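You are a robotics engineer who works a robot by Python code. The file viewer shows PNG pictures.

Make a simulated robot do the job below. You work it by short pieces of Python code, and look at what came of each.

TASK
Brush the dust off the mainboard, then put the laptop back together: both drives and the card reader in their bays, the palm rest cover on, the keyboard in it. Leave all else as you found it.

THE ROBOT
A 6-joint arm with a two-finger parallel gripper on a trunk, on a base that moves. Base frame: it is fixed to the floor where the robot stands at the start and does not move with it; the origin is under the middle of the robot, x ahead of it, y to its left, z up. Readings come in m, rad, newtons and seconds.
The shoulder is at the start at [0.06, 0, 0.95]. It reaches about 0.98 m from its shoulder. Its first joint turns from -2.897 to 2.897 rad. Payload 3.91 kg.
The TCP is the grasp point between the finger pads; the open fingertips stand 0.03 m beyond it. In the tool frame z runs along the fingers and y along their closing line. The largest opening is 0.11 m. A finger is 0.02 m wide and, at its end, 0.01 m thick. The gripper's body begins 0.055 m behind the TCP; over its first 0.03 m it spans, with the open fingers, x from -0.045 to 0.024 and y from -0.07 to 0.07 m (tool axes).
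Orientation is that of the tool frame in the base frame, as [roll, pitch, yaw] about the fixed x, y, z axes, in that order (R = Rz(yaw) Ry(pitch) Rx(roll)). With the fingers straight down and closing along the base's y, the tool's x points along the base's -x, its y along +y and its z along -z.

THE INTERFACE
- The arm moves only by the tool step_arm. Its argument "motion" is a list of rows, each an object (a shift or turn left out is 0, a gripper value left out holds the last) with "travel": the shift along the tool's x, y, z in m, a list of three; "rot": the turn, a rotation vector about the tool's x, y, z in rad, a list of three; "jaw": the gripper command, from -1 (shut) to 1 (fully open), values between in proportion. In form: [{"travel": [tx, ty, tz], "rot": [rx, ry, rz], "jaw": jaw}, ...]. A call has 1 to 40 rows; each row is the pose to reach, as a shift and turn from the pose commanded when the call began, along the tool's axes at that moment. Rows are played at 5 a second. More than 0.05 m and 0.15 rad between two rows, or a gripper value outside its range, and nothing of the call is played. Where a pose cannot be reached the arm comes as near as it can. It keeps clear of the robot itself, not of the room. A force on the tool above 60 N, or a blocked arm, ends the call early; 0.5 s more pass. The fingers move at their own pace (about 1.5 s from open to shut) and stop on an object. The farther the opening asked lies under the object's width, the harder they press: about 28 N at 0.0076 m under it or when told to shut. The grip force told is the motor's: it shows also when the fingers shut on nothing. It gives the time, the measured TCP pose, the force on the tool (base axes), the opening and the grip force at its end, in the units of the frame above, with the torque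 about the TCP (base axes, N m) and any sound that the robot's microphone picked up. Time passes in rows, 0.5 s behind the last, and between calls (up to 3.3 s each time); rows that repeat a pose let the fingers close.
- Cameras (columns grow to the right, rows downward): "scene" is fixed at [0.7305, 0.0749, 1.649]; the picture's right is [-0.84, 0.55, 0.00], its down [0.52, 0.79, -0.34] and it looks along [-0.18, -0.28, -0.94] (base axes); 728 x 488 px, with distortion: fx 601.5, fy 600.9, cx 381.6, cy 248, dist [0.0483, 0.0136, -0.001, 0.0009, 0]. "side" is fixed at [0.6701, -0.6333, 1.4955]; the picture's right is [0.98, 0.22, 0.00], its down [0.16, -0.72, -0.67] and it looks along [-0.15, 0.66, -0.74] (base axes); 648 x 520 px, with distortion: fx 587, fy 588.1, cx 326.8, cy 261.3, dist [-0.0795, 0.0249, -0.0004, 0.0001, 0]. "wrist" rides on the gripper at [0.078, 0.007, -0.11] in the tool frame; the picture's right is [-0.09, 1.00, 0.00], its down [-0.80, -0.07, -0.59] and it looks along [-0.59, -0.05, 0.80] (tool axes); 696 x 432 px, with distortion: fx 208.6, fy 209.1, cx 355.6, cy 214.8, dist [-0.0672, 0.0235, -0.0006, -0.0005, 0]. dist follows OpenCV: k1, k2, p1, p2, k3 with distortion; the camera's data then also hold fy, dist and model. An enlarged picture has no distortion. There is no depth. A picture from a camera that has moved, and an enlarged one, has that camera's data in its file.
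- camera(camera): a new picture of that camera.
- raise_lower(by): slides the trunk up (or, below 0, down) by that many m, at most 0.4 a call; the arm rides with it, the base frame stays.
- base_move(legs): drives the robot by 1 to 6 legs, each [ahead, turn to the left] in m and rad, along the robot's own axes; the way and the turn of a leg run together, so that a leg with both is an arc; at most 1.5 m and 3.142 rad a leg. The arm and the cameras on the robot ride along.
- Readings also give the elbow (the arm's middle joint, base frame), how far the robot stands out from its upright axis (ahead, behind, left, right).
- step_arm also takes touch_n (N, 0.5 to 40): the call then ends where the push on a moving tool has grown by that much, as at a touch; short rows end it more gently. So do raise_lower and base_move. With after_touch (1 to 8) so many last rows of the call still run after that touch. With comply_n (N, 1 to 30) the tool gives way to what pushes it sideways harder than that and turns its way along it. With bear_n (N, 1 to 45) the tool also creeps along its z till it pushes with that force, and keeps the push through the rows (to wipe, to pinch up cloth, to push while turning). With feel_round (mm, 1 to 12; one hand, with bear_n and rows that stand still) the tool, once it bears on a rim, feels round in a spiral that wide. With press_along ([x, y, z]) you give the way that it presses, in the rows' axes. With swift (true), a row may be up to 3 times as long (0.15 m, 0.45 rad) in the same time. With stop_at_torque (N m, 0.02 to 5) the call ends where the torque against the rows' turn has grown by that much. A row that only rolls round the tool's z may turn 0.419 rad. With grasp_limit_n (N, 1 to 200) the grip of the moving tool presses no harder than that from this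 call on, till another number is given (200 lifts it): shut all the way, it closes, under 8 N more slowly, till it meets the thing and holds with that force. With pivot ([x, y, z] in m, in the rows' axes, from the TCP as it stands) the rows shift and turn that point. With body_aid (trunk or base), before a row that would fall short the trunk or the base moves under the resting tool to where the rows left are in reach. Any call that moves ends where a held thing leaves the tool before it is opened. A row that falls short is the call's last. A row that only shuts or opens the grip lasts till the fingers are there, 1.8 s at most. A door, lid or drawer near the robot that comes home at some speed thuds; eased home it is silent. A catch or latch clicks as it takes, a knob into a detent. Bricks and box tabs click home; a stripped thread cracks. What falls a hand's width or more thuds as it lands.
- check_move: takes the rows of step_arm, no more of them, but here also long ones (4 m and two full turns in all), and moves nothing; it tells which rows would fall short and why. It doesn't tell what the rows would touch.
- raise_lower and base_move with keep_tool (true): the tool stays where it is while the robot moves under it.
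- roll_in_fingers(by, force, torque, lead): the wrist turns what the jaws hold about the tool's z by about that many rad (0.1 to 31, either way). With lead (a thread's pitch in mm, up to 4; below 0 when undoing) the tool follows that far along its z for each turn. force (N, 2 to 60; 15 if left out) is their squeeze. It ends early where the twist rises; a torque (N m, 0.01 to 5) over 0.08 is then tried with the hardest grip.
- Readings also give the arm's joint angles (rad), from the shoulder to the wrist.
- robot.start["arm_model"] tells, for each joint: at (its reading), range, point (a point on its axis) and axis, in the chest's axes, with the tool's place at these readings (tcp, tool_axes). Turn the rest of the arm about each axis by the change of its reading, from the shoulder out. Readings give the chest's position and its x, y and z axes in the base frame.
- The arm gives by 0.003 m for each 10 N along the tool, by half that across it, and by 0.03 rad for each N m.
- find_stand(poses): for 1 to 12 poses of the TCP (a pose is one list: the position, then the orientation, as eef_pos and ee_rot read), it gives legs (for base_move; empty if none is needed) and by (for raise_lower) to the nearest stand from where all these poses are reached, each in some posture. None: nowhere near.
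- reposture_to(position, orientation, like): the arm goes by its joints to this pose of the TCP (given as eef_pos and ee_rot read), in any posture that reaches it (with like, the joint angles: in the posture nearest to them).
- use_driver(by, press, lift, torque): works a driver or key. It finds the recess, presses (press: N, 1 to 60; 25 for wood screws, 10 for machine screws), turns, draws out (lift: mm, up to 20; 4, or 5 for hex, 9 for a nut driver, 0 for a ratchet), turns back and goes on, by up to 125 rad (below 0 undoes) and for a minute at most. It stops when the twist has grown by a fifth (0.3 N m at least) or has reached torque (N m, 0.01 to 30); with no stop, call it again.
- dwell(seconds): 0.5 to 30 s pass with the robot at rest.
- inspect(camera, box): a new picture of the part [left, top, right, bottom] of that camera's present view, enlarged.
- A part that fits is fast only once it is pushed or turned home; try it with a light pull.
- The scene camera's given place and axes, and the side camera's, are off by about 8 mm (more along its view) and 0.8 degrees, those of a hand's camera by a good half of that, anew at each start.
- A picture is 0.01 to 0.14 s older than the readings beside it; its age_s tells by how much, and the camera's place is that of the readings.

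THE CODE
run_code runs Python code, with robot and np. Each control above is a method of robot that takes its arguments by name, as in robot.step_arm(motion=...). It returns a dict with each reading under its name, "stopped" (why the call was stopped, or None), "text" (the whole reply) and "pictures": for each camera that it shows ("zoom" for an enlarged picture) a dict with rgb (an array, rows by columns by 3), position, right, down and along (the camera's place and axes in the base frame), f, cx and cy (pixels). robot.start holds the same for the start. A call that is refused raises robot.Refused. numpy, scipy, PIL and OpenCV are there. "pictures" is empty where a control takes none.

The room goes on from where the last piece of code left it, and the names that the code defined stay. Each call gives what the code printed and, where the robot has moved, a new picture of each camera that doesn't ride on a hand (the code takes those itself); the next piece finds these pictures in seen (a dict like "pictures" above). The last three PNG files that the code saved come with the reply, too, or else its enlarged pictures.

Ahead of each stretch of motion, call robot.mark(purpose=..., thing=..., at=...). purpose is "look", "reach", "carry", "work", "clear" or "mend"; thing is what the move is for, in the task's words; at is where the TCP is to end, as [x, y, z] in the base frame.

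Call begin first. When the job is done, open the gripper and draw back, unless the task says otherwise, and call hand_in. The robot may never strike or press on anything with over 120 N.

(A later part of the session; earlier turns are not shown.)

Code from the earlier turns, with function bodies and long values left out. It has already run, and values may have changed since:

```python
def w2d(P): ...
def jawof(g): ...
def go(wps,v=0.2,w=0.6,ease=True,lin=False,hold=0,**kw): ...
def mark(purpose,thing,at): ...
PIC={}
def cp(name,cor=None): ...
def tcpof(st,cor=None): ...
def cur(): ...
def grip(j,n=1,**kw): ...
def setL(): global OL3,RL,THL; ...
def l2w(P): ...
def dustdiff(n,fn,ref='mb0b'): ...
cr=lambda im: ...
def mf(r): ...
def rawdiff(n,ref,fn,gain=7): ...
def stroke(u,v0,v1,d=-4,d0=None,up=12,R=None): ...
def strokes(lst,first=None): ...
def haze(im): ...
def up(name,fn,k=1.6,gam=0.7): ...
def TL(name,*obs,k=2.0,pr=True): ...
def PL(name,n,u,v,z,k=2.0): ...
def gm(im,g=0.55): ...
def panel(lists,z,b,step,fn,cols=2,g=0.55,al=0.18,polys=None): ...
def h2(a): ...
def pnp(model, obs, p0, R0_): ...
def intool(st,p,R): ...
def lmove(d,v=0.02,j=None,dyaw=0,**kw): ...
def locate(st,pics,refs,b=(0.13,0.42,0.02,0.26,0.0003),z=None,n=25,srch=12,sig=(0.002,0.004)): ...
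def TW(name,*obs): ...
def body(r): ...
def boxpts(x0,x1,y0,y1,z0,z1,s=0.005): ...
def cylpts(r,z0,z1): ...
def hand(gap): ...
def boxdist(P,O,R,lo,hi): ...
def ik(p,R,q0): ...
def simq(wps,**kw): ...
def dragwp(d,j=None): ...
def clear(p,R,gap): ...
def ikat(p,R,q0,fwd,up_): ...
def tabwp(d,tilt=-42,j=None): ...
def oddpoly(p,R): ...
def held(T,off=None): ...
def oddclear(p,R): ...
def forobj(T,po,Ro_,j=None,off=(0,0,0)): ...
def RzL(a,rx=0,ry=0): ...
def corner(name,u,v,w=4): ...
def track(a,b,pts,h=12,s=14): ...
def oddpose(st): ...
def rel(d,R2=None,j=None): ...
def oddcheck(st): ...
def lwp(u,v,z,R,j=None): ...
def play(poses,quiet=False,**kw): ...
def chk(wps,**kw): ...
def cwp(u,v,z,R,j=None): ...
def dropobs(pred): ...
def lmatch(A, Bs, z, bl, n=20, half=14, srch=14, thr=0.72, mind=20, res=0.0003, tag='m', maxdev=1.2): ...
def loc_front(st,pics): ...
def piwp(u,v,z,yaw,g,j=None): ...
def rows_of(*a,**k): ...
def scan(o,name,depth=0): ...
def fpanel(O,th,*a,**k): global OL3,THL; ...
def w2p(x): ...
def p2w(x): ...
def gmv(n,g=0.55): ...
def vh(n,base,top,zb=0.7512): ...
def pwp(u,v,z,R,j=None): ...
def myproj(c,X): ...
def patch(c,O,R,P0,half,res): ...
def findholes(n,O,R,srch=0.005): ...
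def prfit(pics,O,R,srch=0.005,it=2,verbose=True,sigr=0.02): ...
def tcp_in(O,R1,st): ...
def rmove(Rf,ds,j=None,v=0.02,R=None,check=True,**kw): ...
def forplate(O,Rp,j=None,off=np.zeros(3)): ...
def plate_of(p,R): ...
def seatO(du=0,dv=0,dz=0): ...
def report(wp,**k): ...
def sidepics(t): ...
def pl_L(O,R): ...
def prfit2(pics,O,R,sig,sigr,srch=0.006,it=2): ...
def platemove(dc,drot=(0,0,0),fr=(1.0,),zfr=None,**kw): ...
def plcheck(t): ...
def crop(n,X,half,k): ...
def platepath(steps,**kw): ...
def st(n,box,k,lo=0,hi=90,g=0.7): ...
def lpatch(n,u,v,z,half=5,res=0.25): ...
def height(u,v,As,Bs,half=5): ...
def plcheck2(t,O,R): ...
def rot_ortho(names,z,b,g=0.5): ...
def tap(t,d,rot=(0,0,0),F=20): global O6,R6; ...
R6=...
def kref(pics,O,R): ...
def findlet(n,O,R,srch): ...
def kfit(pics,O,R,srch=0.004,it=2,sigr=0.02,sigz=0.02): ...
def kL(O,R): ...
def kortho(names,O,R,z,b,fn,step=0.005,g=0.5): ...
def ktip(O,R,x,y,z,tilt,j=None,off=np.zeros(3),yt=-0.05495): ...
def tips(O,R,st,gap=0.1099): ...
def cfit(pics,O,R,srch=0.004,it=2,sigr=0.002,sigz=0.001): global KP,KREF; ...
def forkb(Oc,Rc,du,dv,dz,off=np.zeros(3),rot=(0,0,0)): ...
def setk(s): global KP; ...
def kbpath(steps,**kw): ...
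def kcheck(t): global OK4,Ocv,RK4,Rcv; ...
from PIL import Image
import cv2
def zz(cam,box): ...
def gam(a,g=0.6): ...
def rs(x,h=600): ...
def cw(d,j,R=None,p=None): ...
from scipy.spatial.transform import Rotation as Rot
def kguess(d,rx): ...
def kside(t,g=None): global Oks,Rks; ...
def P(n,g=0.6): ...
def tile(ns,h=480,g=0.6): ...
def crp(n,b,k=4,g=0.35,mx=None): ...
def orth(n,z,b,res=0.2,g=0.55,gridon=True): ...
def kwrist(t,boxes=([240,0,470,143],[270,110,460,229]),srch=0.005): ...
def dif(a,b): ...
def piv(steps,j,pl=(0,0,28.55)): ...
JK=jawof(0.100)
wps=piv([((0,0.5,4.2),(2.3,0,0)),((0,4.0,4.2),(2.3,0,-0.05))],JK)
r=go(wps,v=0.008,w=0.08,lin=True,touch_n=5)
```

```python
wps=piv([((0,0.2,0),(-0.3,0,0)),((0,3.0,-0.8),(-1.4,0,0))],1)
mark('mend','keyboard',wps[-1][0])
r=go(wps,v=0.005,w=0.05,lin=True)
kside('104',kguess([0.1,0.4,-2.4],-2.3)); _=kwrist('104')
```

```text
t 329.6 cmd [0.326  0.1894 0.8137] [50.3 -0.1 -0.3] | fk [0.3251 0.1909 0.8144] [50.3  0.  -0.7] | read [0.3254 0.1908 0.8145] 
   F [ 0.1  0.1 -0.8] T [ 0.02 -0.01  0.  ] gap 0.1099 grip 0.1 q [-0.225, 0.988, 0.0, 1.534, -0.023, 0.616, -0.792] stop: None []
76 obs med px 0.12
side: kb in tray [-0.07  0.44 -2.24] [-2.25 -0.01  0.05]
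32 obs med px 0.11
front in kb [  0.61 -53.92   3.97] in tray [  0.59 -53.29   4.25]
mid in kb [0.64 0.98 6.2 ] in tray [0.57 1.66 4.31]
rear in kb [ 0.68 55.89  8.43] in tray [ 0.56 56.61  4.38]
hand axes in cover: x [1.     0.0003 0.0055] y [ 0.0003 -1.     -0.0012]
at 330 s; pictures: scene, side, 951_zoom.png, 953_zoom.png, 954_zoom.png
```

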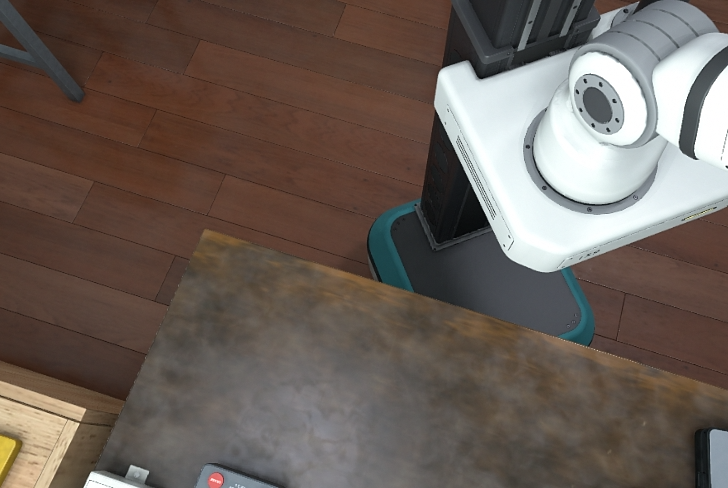

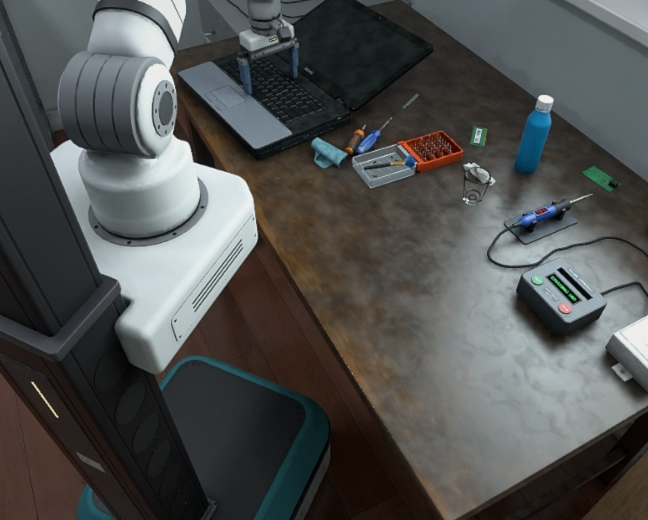

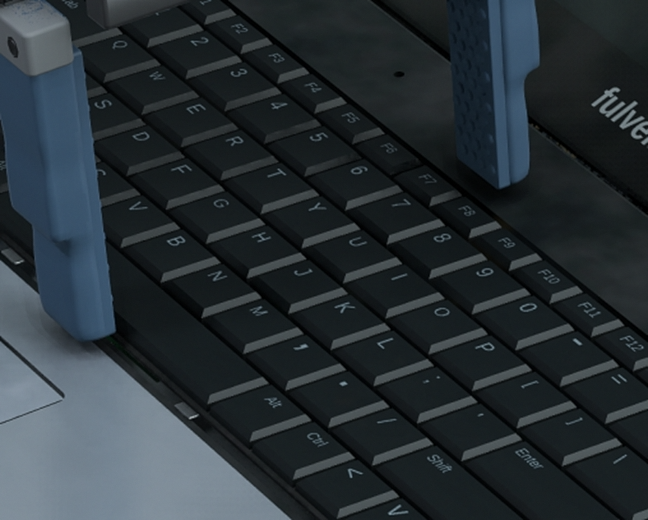

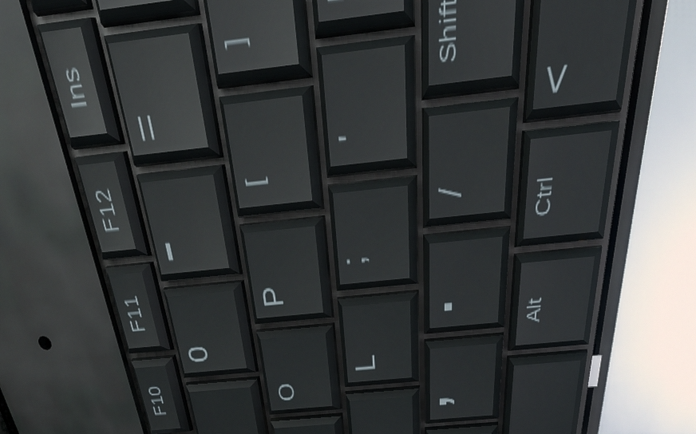

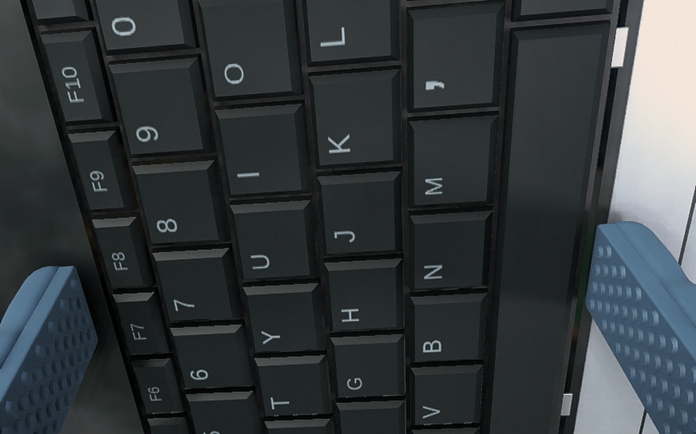

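```python
sidepics('104')
Image.fromarray(np.vstack([np.hstack([dif('si_101_fl','si_104_fl'),dif('si_101_rr','si_104_rr')]),np.hstack([dif('si_101_fr','si_104_fr'),dif('si_101_a','si_104_a')])])).save('b.png')
def shift(a,b,box):
    A=cv2.cvtColor(gam(PIC[a]['rgb']),cv2.COLOR_RGB2GRAY).astype(np.float32)[box[1]:box[3],box[0]:box[2]]
    B=cv2.cvtColor(gam(PIC[b]['rgb']),cv2.COLOR_RGB2GRAY).astype(np.float32)[box[1]:box[3],box[0]:box[2]]
    hp=lambda x: cv2.GaussianBlur(x,(0,0),1.0)-cv2.GaussianBlur(x,(0,0),6)
    W=np.eye(2,3,dtype=np.float32)
    cc,W=cv2.findTransformECC(hp(A),hp(B),W,cv2.MOTION_TRANSLATION,(3,100,1e-5),None,1)
    return np.round(W[:,2],2)
FE={'rr hole':('rr',[350,300,400,345]),'rr hole2':('rr',[45,60,92,105]),'rr base':('rr',[470,380,520,480]),'fr corner':('fr',[240,290,340,350]),'fr base':('fr',[290,420,380,480]),'fl pad':('fl',[350,410,470,480]),'fl hole':('fl',[585,62,630,105]),'fl corner':('fl',[390,95,470,135])}
def covshift(t0,t1):
    for k,(s,b) in FE.items():
        try: print(k,shift('si_%s_%s'%(t0,s),'si_%s_%s'%(t1,s),b),end=' | ')
        except Exception as e: print(k,'x',end=' | ')
    print()
covshift('81','101'); covshift('101','104')
for s in ('rr','fr','fl'):
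    c=cp('si_104_'+s); X={'rr':[0.364,0.218,0.783],'fr':[0.375,0.002,0.7805],'fl':[0.1,0.06,0.781]}[s]
    X0=l2w(np.array(X)); J=[(myproj(c,np.array([X0+RL[:,i]*0.001]))[0]-myproj(c,np.array([X0]))[0])[0] for i in range(3)]
    print(s,np.round(J,2).tolist())
```

```text
rr hole [-0.42  0.11] | rr hole2 [-0.27  0.19] | rr base [ 0.04 -0.05] | fr corner [-0.07  0.16] | fr base [ 0.05 -0.01] | fl pad [-0.3   0.24] | fl hole [-0.39  0.34] | fl corner [-0.3   0.32] | 
rr hole [ 0.35 -0.51] | rr hole2 [ 0.28 -0.53] | rr base [ 0.34 -0.16] | fr corner [ 0.22 -0.55] | fr base [ 0.32 -0.14] | fl pad [ 0.38 -0.5 ] | fl hole [ 0.44 -0.52] | fl corner [ 0.43 -0.52] | 
rr [[2.93, 2.29], [4.01, -1.62], [0.08, -4.3]]
fr [[2.73, 2.66], [4.62, -1.88], [-0.48, -4.36]]
fl [[2.16, 1.97], [4.05, -1.39], [-0.64, -4.11]]
at 330 s; pictures: b.png
```

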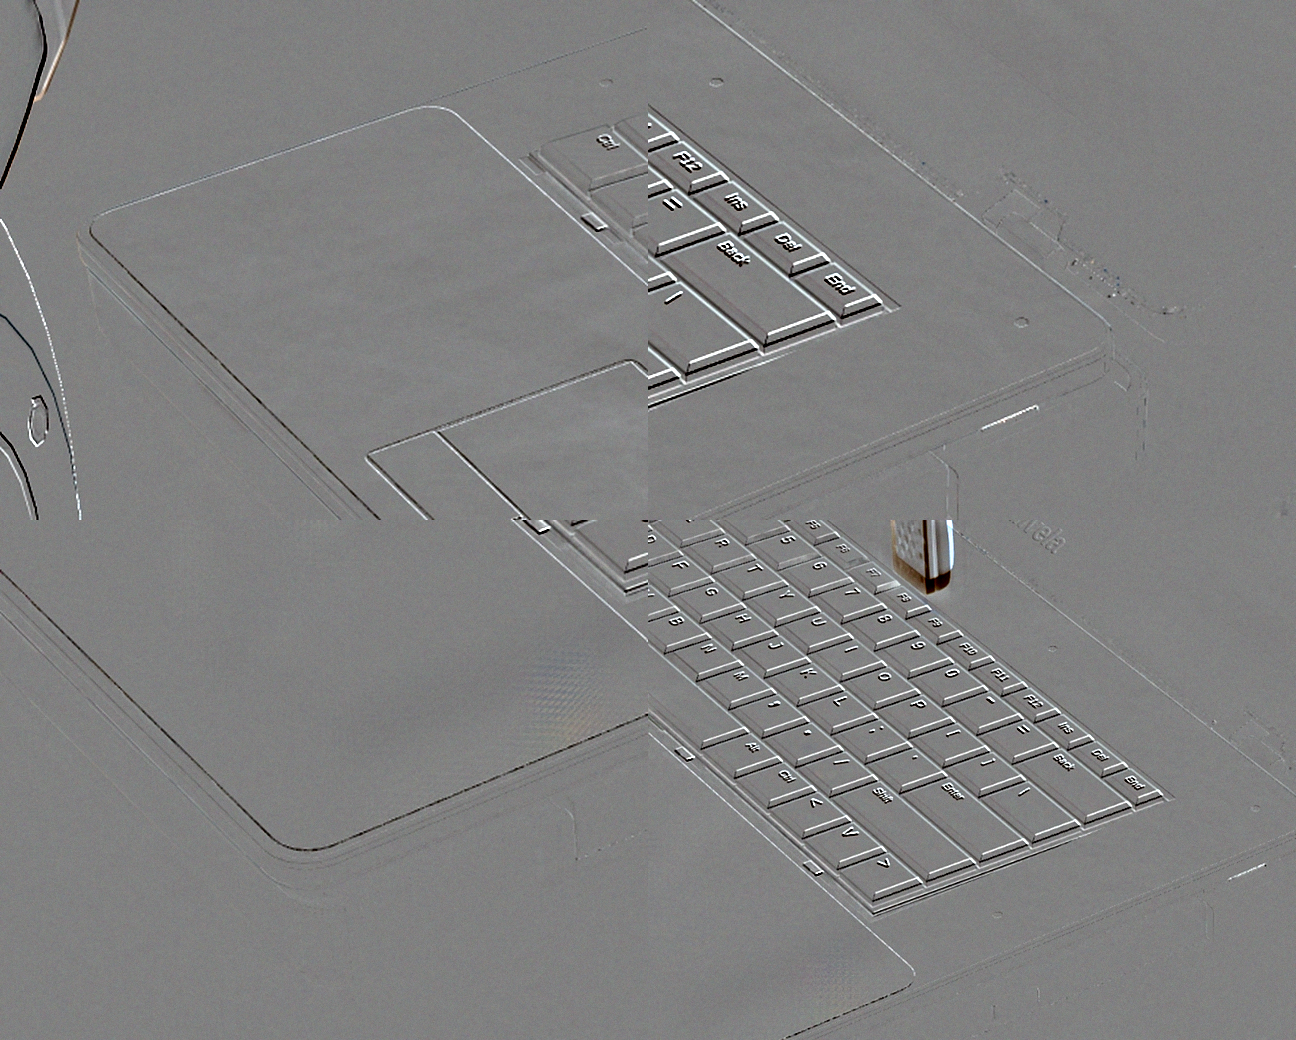

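```python
wps=piv([((0,0.2,-5.0),(-0.1,0.1,0))],1)
r=go(wps,v=0.005,w=0.05,lin=True,touch_n=2.0)
_=kwrist('105')
```

```text
t 330.9 cmd [0.3253 0.1909 0.8131] [50.4  0.  -0.7] | fk [0.3253 0.1909 0.8131] [50.4  0.  -0.7] | read [0.3254 0.1901 0.8129] 
   F [ 0.1 -0.8  0.5] T [-0.03 -0.04  0.  ] gap 0.1099 grip 0.1 q [-0.225, 0.99, 0.0, 1.534, -0.023, 0.614, -0.792] stop: stopped in row 4: the force on the tool changed by as much as was asked; the commanded pose now lies on the row's line, as far along as the tool got ["stopped in row 4: the force on the tool changed by as much as was asked; the commanded pose now lies on the row's line, as far along as the tool got"]
31 obs med px 0.11
front in kb [  1.18 -53.8    2.71] in tray [  1.16 -53.22   2.98]
mid in kb [1.2  1.1  4.92] in tray [1.13 1.73 3.03]
rear in kb [ 1.23 56.01  7.12] in tray [ 1.11 56.68  3.07]
hand axes in cover: x [1.     0.0005 0.0058] y [ 0.0005 -1.     -0.0008]
at 331 s; pictures: scene, side, 964_zoom.png, 965_zoom.png
```

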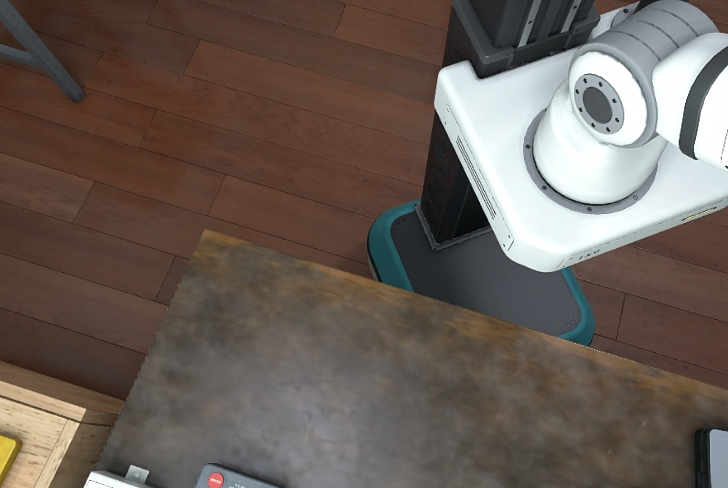

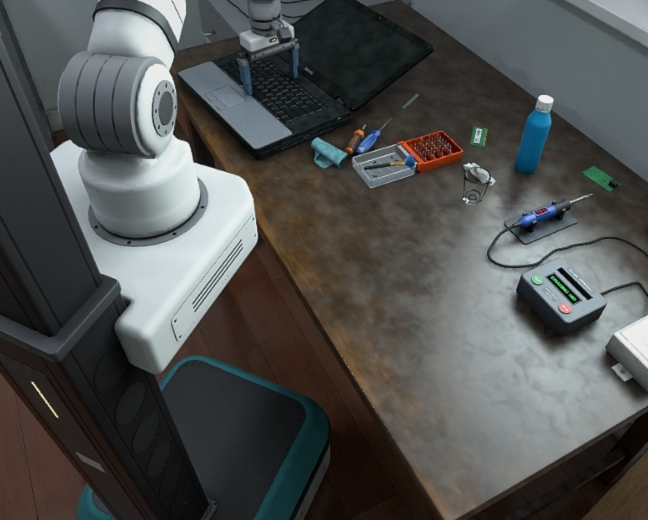

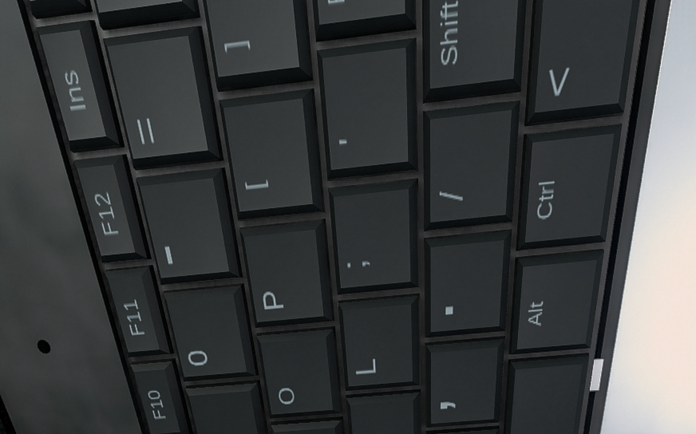

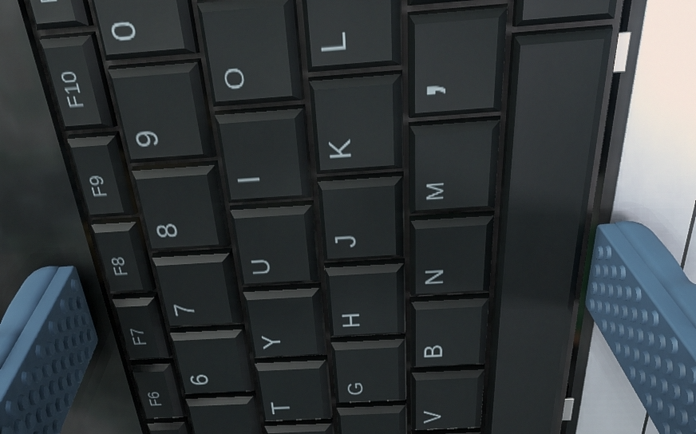

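```python
wps=piv([((0,-1.3,-0.3),(-0.15,0.1,0)),((0,-1.4,-4.0),(-0.25,0.2,0))],1)
r=go(wps,v=0.005,w=0.05,lin=True,touch_n=2.2)
_=kwrist('106')
```

```text
t 332.9 cmd [0.3258 0.19   0.8097] [50.4  0.1 -0.2] | fk [0.3258 0.19   0.8097] [50.4  0.1 -0.2] | read [0.3247 0.1901 0.8093] 
   F [ 0.2 -0.1  1.3] T [-0.09 -0.03 -0.01] gap 0.1099 grip 0.0 q [-0.223, 0.995, 0.0, 1.536, -0.009, 0.606, -0.806] stop: stopped in row 8: the force on the tool changed by as much as was asked; the commanded pose now lies on the row's line, as far along as the tool got ["stopped in row 8: the force on the tool changed by as much as was asked; the commanded pose now lies on the row's line, as far along as the tool got"]
30 obs med px 0.1
front in kb [  0.48 -54.45   0.37] in tray [  0.46 -53.95   0.67]
mid in kb [0.48 0.47 2.38] in tray [0.41 1.   0.52]
rear in kb [ 0.49 55.38  4.39] in tray [ 0.37 55.95  0.37]
hand axes in cover: x [ 1.      0.0008 -0.0025] y [ 0.0008 -1.      0.0027]
at 333 s; pictures: scene, side, 969_zoom.png, 970_zoom.png
```

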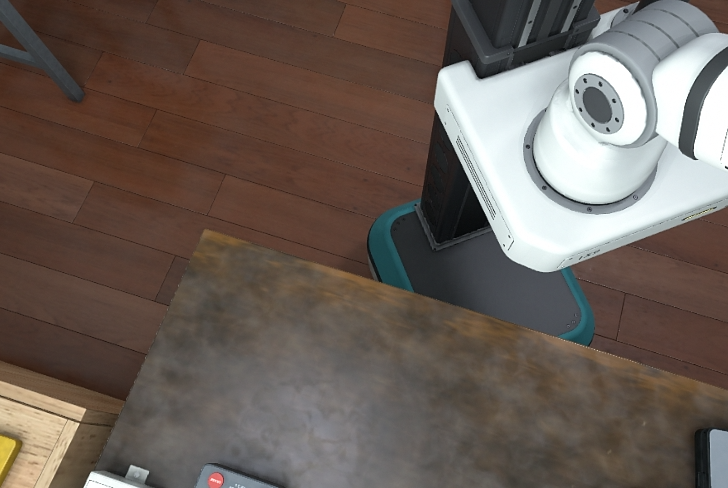

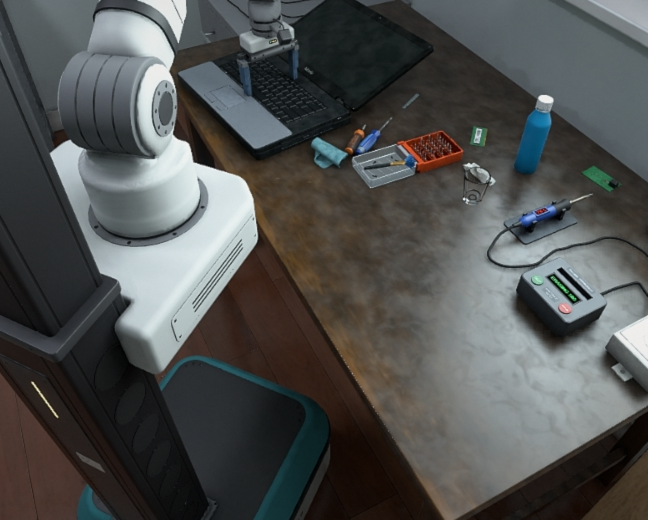

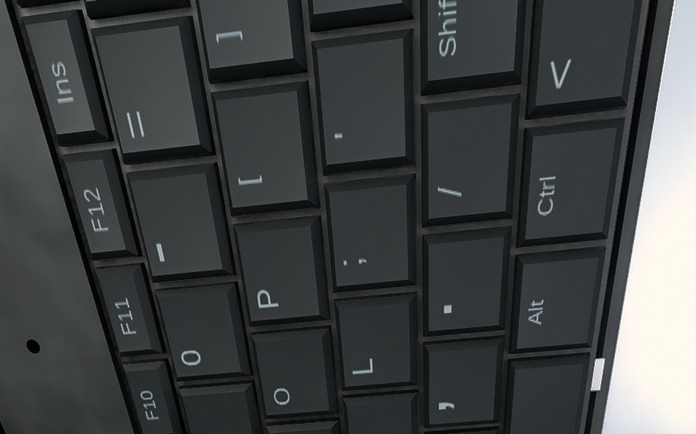

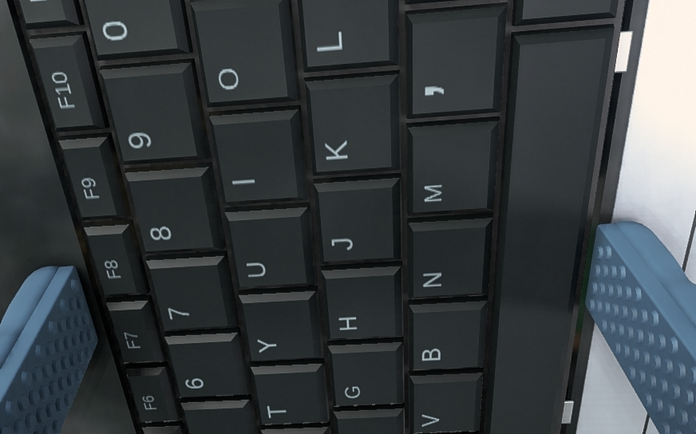

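```python
wps=piv([((0,-1.5,0),(-0.3,0,0)),((0,-7,0),(-0.3,0,0))],1)
mark('mend','keyboard',wps[-1][0])
try:
    r=go(wps,v=0.005,w=0.05,lin=True,bear_n=1.5,touch_n=4.5)
except robot.Refused as e:
    print('refused',e)
    r=go(wps,v=0.005,w=0.05,lin=True,bear_n=1.5)
print(r['text'][-300:])
kside('107',kguess([0,-3,-2.3],-2.3)); _=kwrist('107')
sidepics('107'); covshift('104','107')
```

```text
t 335.1 cmd [0.3272 0.1826 0.8094] [50.3 -0.2 -0. ] | fk [0.3272 0.1826 0.8094] [50.3 -0.2 -0. ] | read [0.327  0.1828 0.8093] 
   F [0.2 2.9 3.1] T [ 0.23  0.06 -0.05] gap 0.1099 grip 0.0 q [-0.23, 0.988, 0.0, 1.555, -0.003, 0.599, -0.803] stop: None []
 about the tool's z of: [3.84, -2.094]
trunk travel left (down, up): [-0.535, 0.075]
robot x, y, heading: [0.2887, -0.1537, 1.363]
stands out: [0.705, 0.26, 0.263, 0.263]
chest position: [0.2892, -0.1537, 1.11]
chest axes: [[0.2072, 0.9783, -0.0001], [-0.9783, 0.2072, 0.0001], [0.0001, 0.0001, 1.0]]
79 obs med px 0.12
side: kb in tray [-0.48 -5.18 -2.46] [-2.43  0.12 -0.42]
31 obs med px 0.12
front in kb [  1.81 -55.65   0.35] in tray [  0.92 -60.78   0.64]
mid in kb [ 1.38 -0.73  2.35] in tray [ 0.9  -5.83  0.32]
rear in kb [ 0.95 54.18  4.35] in tray [ 0.87 49.12 -0.01]
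hand axes in cover: x [ 1.      0.0004 -0.0006] y [ 0.0004 -1.      0.0059]
rr hole x | rr hole2 x | rr base [-0.06 -0.03] | fr corner x | fr base [0.07 0.01] | fl pad x | fl hole x | fl corner [-11.49  -0.76] |
at 335 s; pictures: scene, side, 982_zoom.png, 983_zoom.png, 984_zoom.png
```

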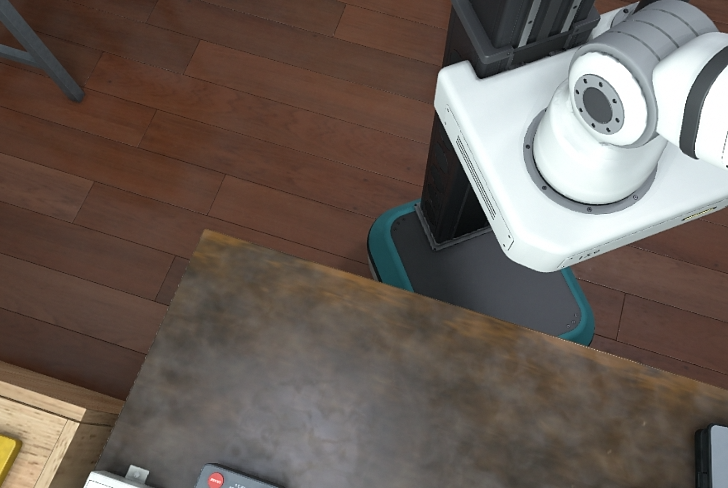

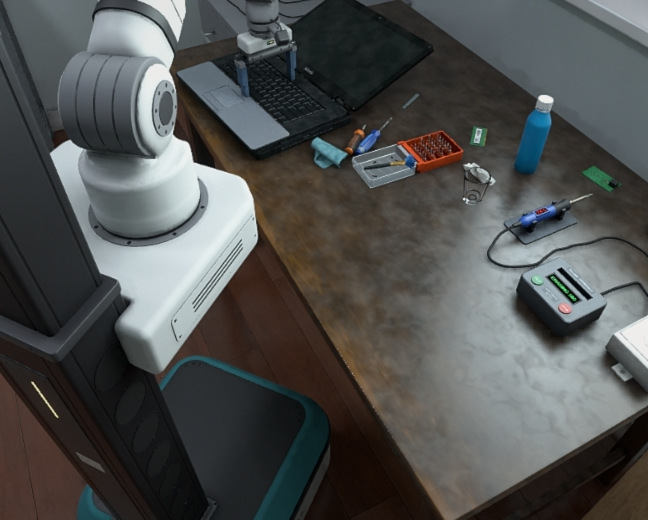

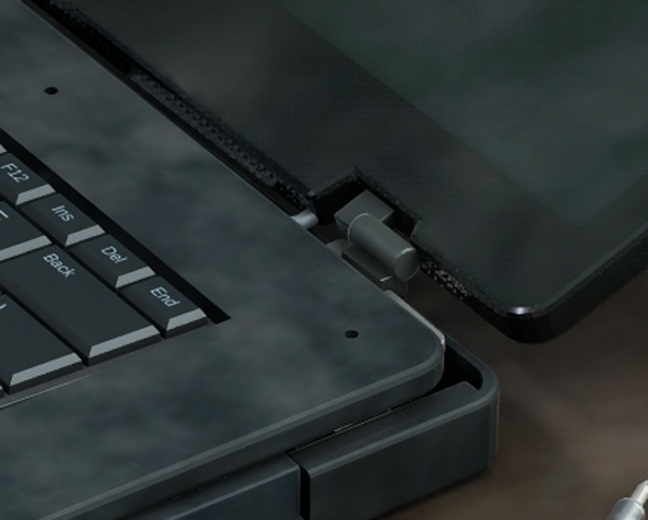

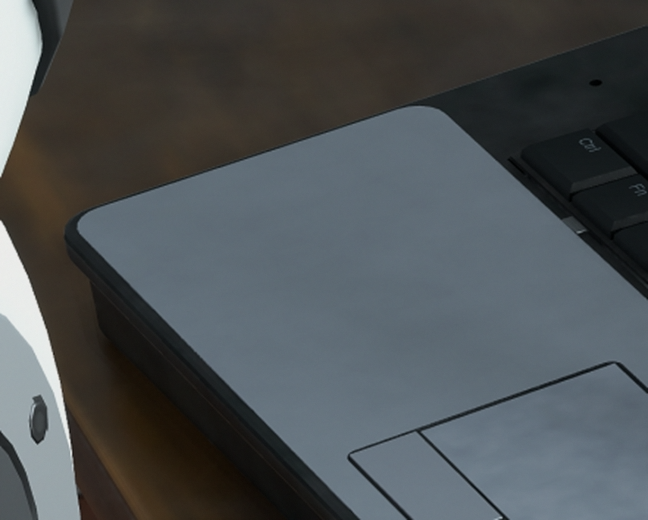

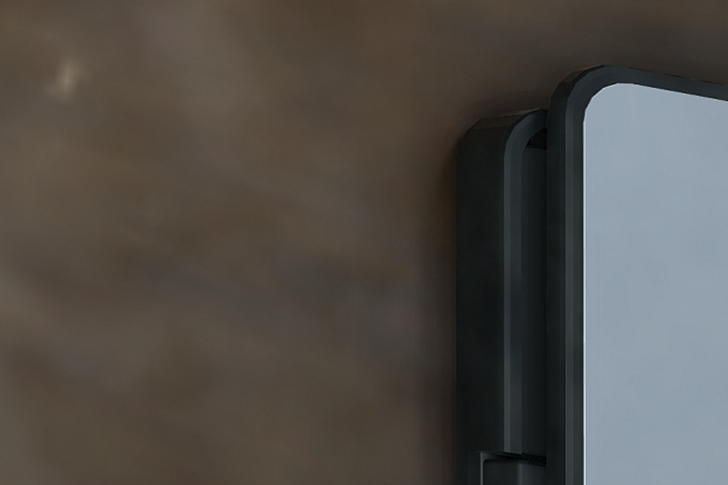

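```python
wps=piv([((0,1.5,1.0),(0,0,0)),((0,9.0,1.2),(0,0,0))],1)
mark('mend','palm rest cover',wps[-1][0])
r=go(wps,v=0.007,w=0.05,lin=True,touch_n=9)
kside('108',kguess([0,0.3,-2.3],-2.3)); _=kwrist('108')
sidepics('108'); covshift('104','108')
```

```text
t 337.3 cmd [0.326  0.1915 0.8107] [50.3 -0.2 -0. ] | fk [0.3242 0.189  0.8098] [50.5 -0.5  0.2] | read [0.3245 0.1891 0.8109] 
   F [ 1.4 -2.7  0.2] T [-0.15 -0.01 -0.01] gap 0.1099 grip 0.1 q [-0.222, 0.997, 0.0, 1.527, 0.003, 0.623, -0.819] stop: None []
79 obs med px 0.11
side: kb in tray [-0.47 -0.74 -2.34] [-2.33  0.07 -0.45]
31 obs med px 0.1
front in kb [  1.16 -53.8    2.22] in tray [  0.27 -54.41   2.46]
mid in kb [0.72 1.13 3.62] in tray [0.27 0.53 1.63]
rear in kb [ 0.29 56.07  5.02] in tray [ 0.26 55.48  0.8 ]
hand axes in cover: x [ 1.      0.0001 -0.0004] y [ 0.0001 -0.9999  0.0151]
rr hole x | rr hole2 x | rr base [-0.01  0.01] | fr corner [-0.7 -3.9] | fr base [0.02 0.  ] | fl pad x | fl hole [-0.55 -2.24] | fl corner [-1.16 -3.29] |
at 337 s; pictures: scene, side, 996_zoom.png, 997_zoom.png, 998_zoom.png
```

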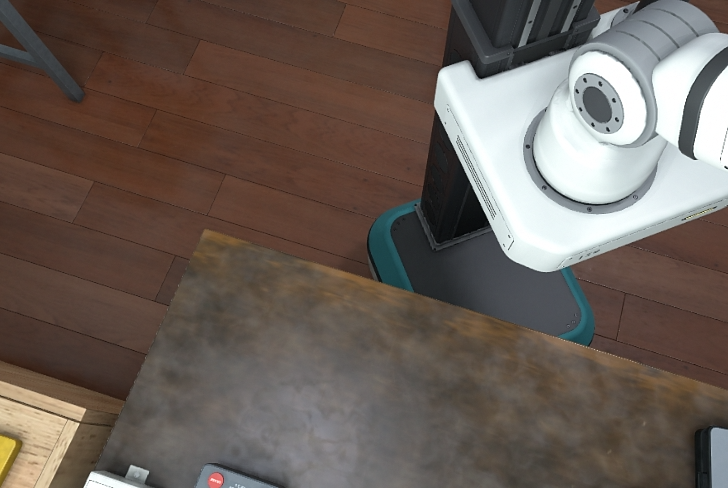

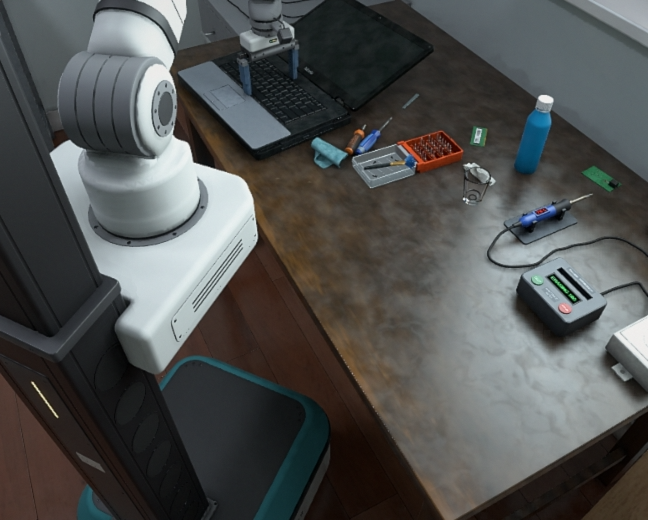

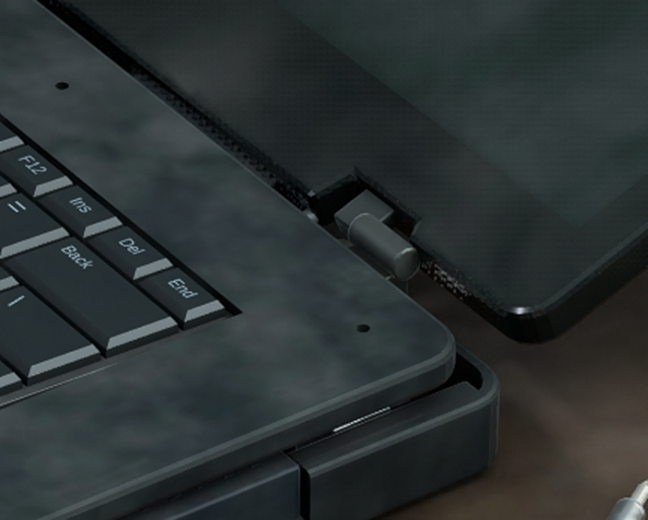

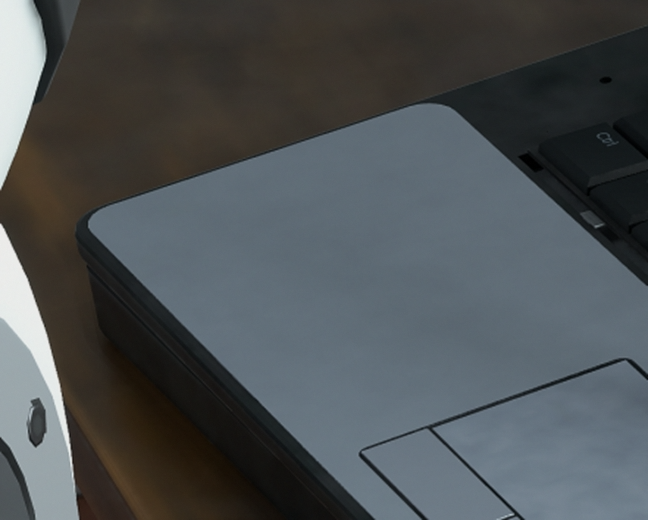

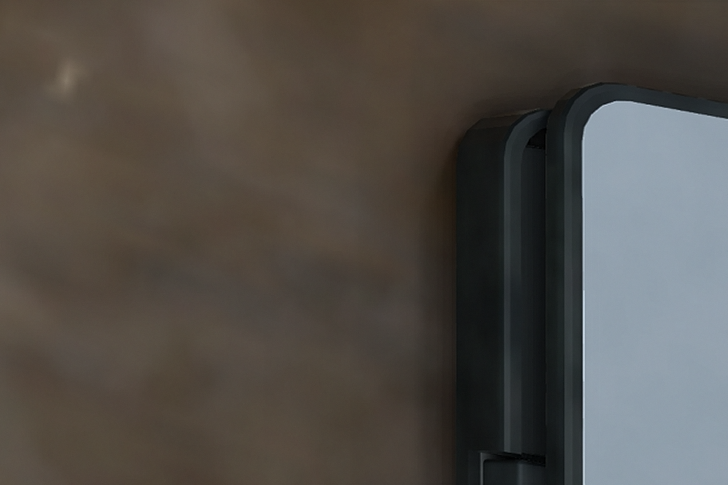

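```python
def pivf(steps,j,st,pl=(0,0,28.55)):
    p0,R0=tcpof(st)[:2]; c=p0+R0@np.array(pl)/1000; out=[]
    for d,rot in steps:
        Q=R6@Rot.from_rotvec(np.radians(rot)).as_matrix()@R6.T
        out.append((w2d(c+R6@np.array(d)/1000+Q@(p0-c)),Q@R0,j))
    return out
wps=pivf([((0.3,-1.3,0.2),(0.65,0,-0.4)),((0.3,-1.4,-2.0),(0.65,0,-0.4))],1,'v108')
print(np.round([w[0] for w in wps],4))
mark('mend','keyboard',wps[-1][0])
r=go(wps,v=0.004,w=0.05,lin=True,touch_n=2.5)
kside('109'); _=kwrist('109')
```

```text
[[0.3248 0.1874 0.81  ]
 [0.3248 0.1873 0.8078]]
t 338.5 cmd [0.3244 0.1894 0.809 ] [50.4 -0.3  0.1] | fk [0.3244 0.1894 0.809 ] [50.4 -0.3  0.1] | read [0.3259 0.1889 0.8107] 
   F [-0.6 -0.9  0.6] T [0.02 0.01 0.03] gap 0.1099 grip 0.1 q [-0.222, 0.997, 0.0, 1.529, 0.0, 0.618, -0.815] stop: stopped in row 3: the force on the tool changed by as much as was asked; the commanded pose now lies on the row's line, as far along as the tool got ["stopped in row 3: the force on the tool changed by as much as was asked; the commanded pose now lies on the row's line, as far along as the tool got"]
77 obs med px 0.11
side: kb in tray [-0.36 -0.28 -2.46] [-2.33  0.06 -0.24]
30 obs med px 0.1
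front in kb [  0.96 -53.86   1.28] in tray [  0.37 -54.04   1.4 ]
mid in kb [0.71 1.07 2.84] in tray [0.35 0.91 0.74]
rear in kb [ 0.45 56.    4.41] in tray [ 0.33 55.85  0.08]
hand axes in cover: x [ 1.      0.0004 -0.0012] y [ 0.0004 -0.9999  0.012 ]
at 339 s; pictures: scene, side, 1003_zoom.png, 1005_zoom.png, 1006_zoom.png
```

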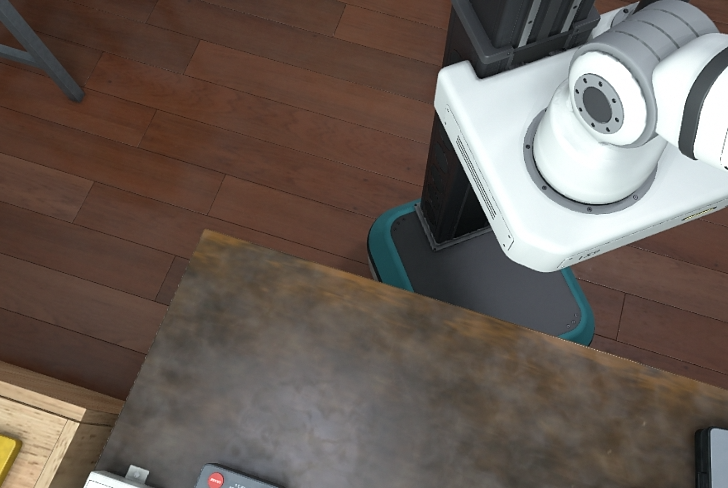

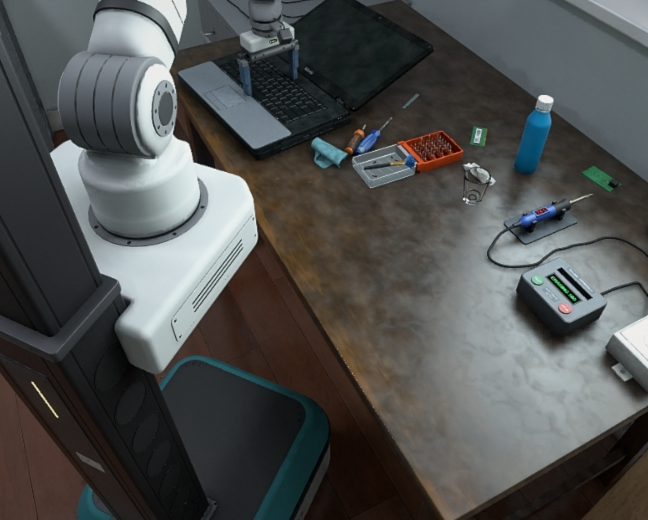

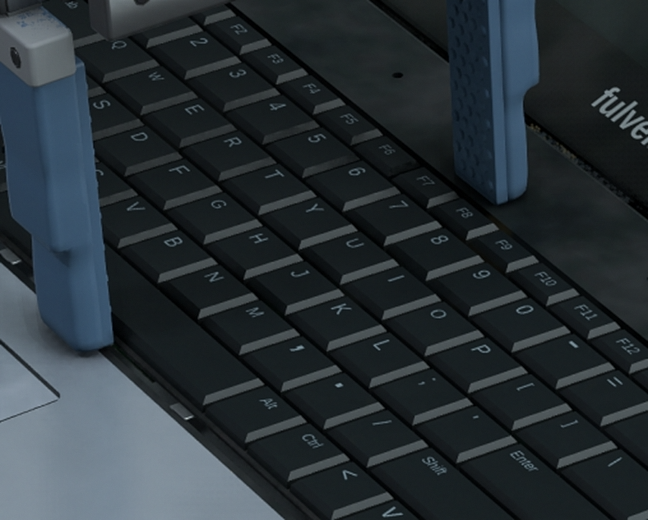

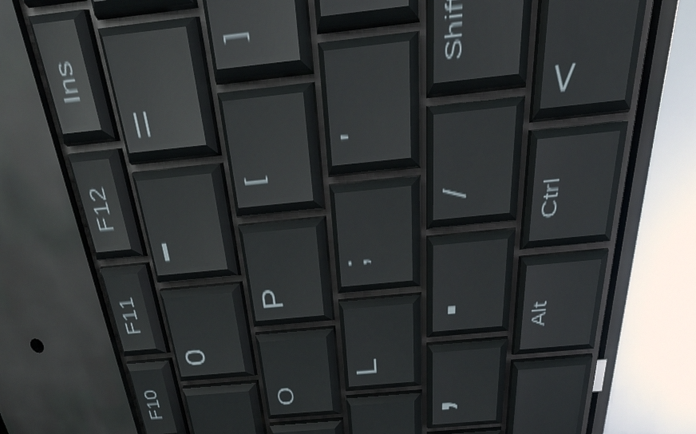

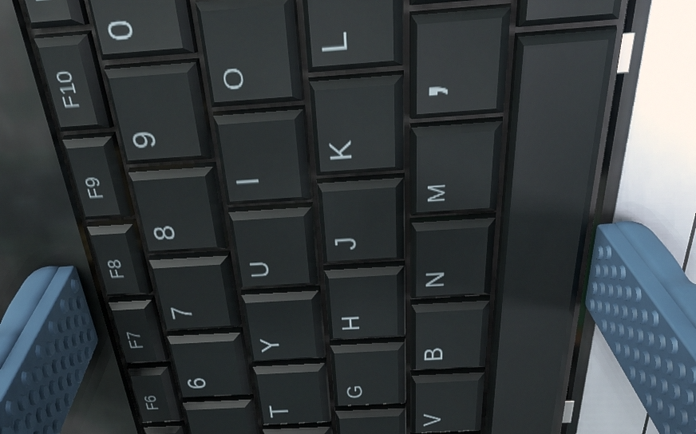

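```python
wps=pivf([((0.0,-1.6,-0.8),(0.55,0,-0.2))],1,'v109')
r=go(wps,v=0.004,w=0.05,lin=True)
_=kwrist('110')
```

```text
t 340.0 cmd [0.3246 0.1876 0.8082] [50.2  0.1 -0.3] | fk [0.3249 0.1895 0.8085] [50.3  0.  -0.2] | read [0.3254 0.1893 0.8105] 
   F [0.3 0.2 0.6] T [ 0.01 -0.01  0.02] gap 0.1098 grip 0.1 q [-0.223, 0.995, 0.0, 1.536, -0.007, 0.607, -0.806] stop: None []
30 obs med px 0.1
front in kb [  0.73 -54.51   0.37] in tray [  0.14 -54.73   0.52]
mid in kb [0.51 0.4  2.36] in tray [0.15 0.22 0.29]
rear in kb [ 0.3  55.32  4.36] in tray [ 0.17 55.17  0.06]
hand axes in cover: x [ 1.     -0.0003 -0.0025] y [-0.0002 -1.      0.0043]
at 340 s; pictures: scene, side, 1010_zoom.png, 1011_zoom.png
```

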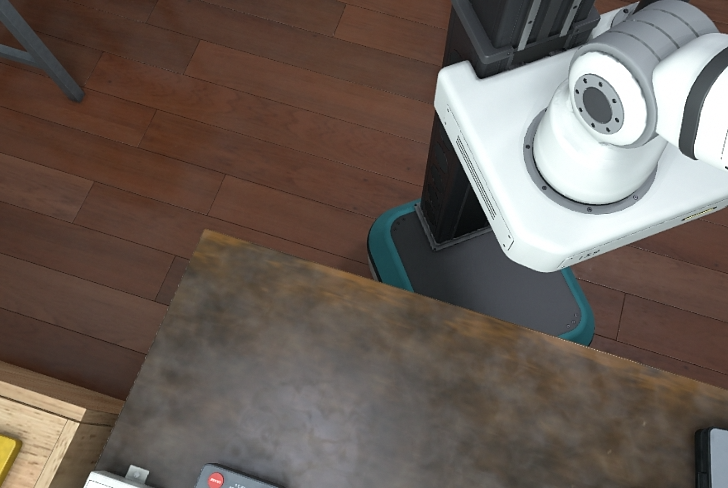

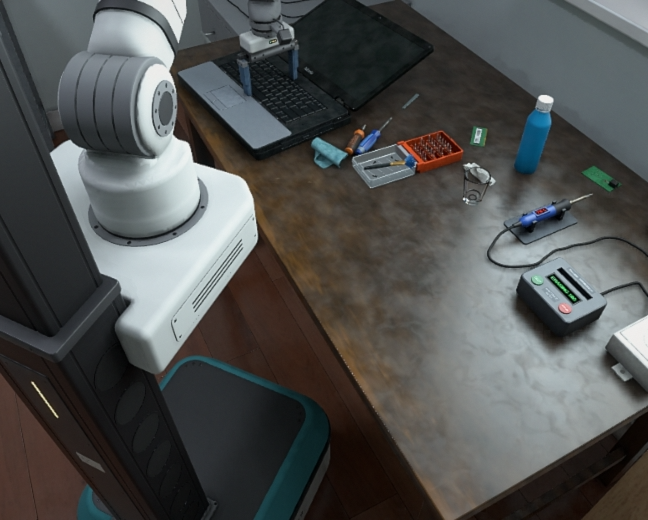

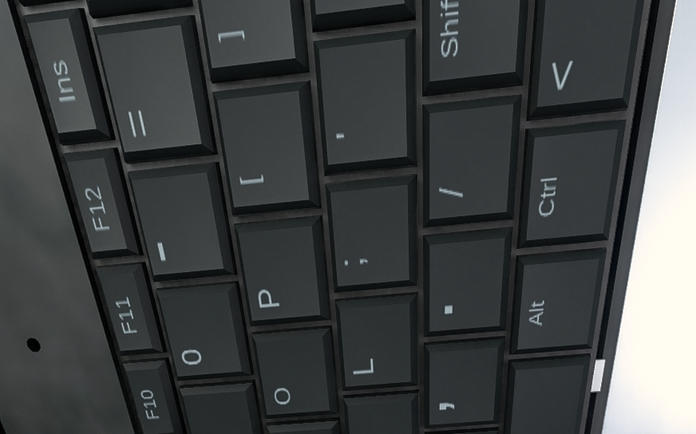

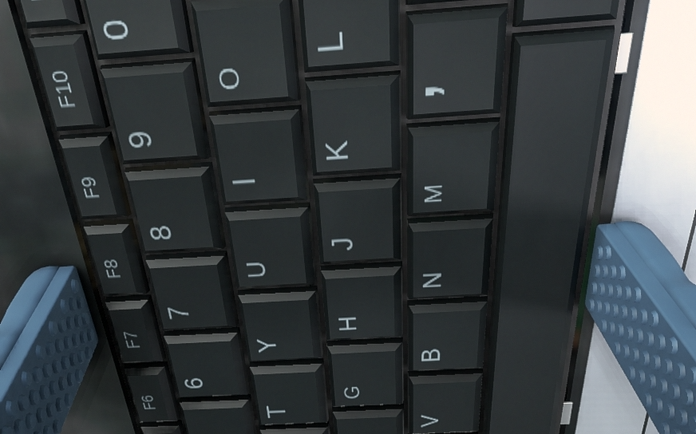

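```python
r=grip(JK,n=3,grasp_limit_n=6)
wps=piv([((0,0.5,-0.3),(-0.85,0,0))],JK,pl=(0,-53.75,28.55))
r=go(wps,v=0.004,w=0.03,lin=True)
kside('111'); _=kwrist('111')
```

```text
t 341.2 cmd [0.3246 0.1876 0.8082] [50.2  0.1 -0.3] | fk [0.3241 0.1884 0.8086] [50.   0.  -0.2] | read [0.3254 0.1891 0.8105] 
   F [0.5 0.1 0.9] T [-0.04  0.02  0.01] gap 0.1077 grip 8.2 q [-0.225, 0.995, 0.0, 1.536, -0.007, 0.607, -0.799] stop: None ['mean force: [-0.08, -0.59, 0.92]']
t 342.4 cmd [0.3245 0.1885 0.8087] [50.2 -0.6  0.3] | fk [0.3248 0.189  0.8087] [50.  -0.3  0.1] | read [0.3257 0.1895 0.8109] 
   F [ 0.8 -3.   1.7] T [0.08 0.03 0.02] gap 0.1077 grip 7.4 q [-0.222, 0.997, 0.0, 1.531, 0.0, 0.616, -0.808] stop: None []
74 obs med px 0.11
side: kb in tray [-0.23  0.12 -2.18] [-2.74  0.04 -0.12]
30 obs med px 0.1
front in kb [  0.33 -54.73   0.32] in tray [ -0.01 -54.53   1.16]
mid in kb [0.48 0.19 2.33] in tray [0.25 0.42 0.54]
rear in kb [ 0.62 55.1   4.34] in tray [ 0.51 55.36 -0.08]
hand axes in cover: x [ 1.     -0.0048 -0.0016] y [-0.0048 -0.9999  0.0113]
at 342 s; pictures: scene, side, 1017_zoom.png, 1019_zoom.png, 1020_zoom.png
```

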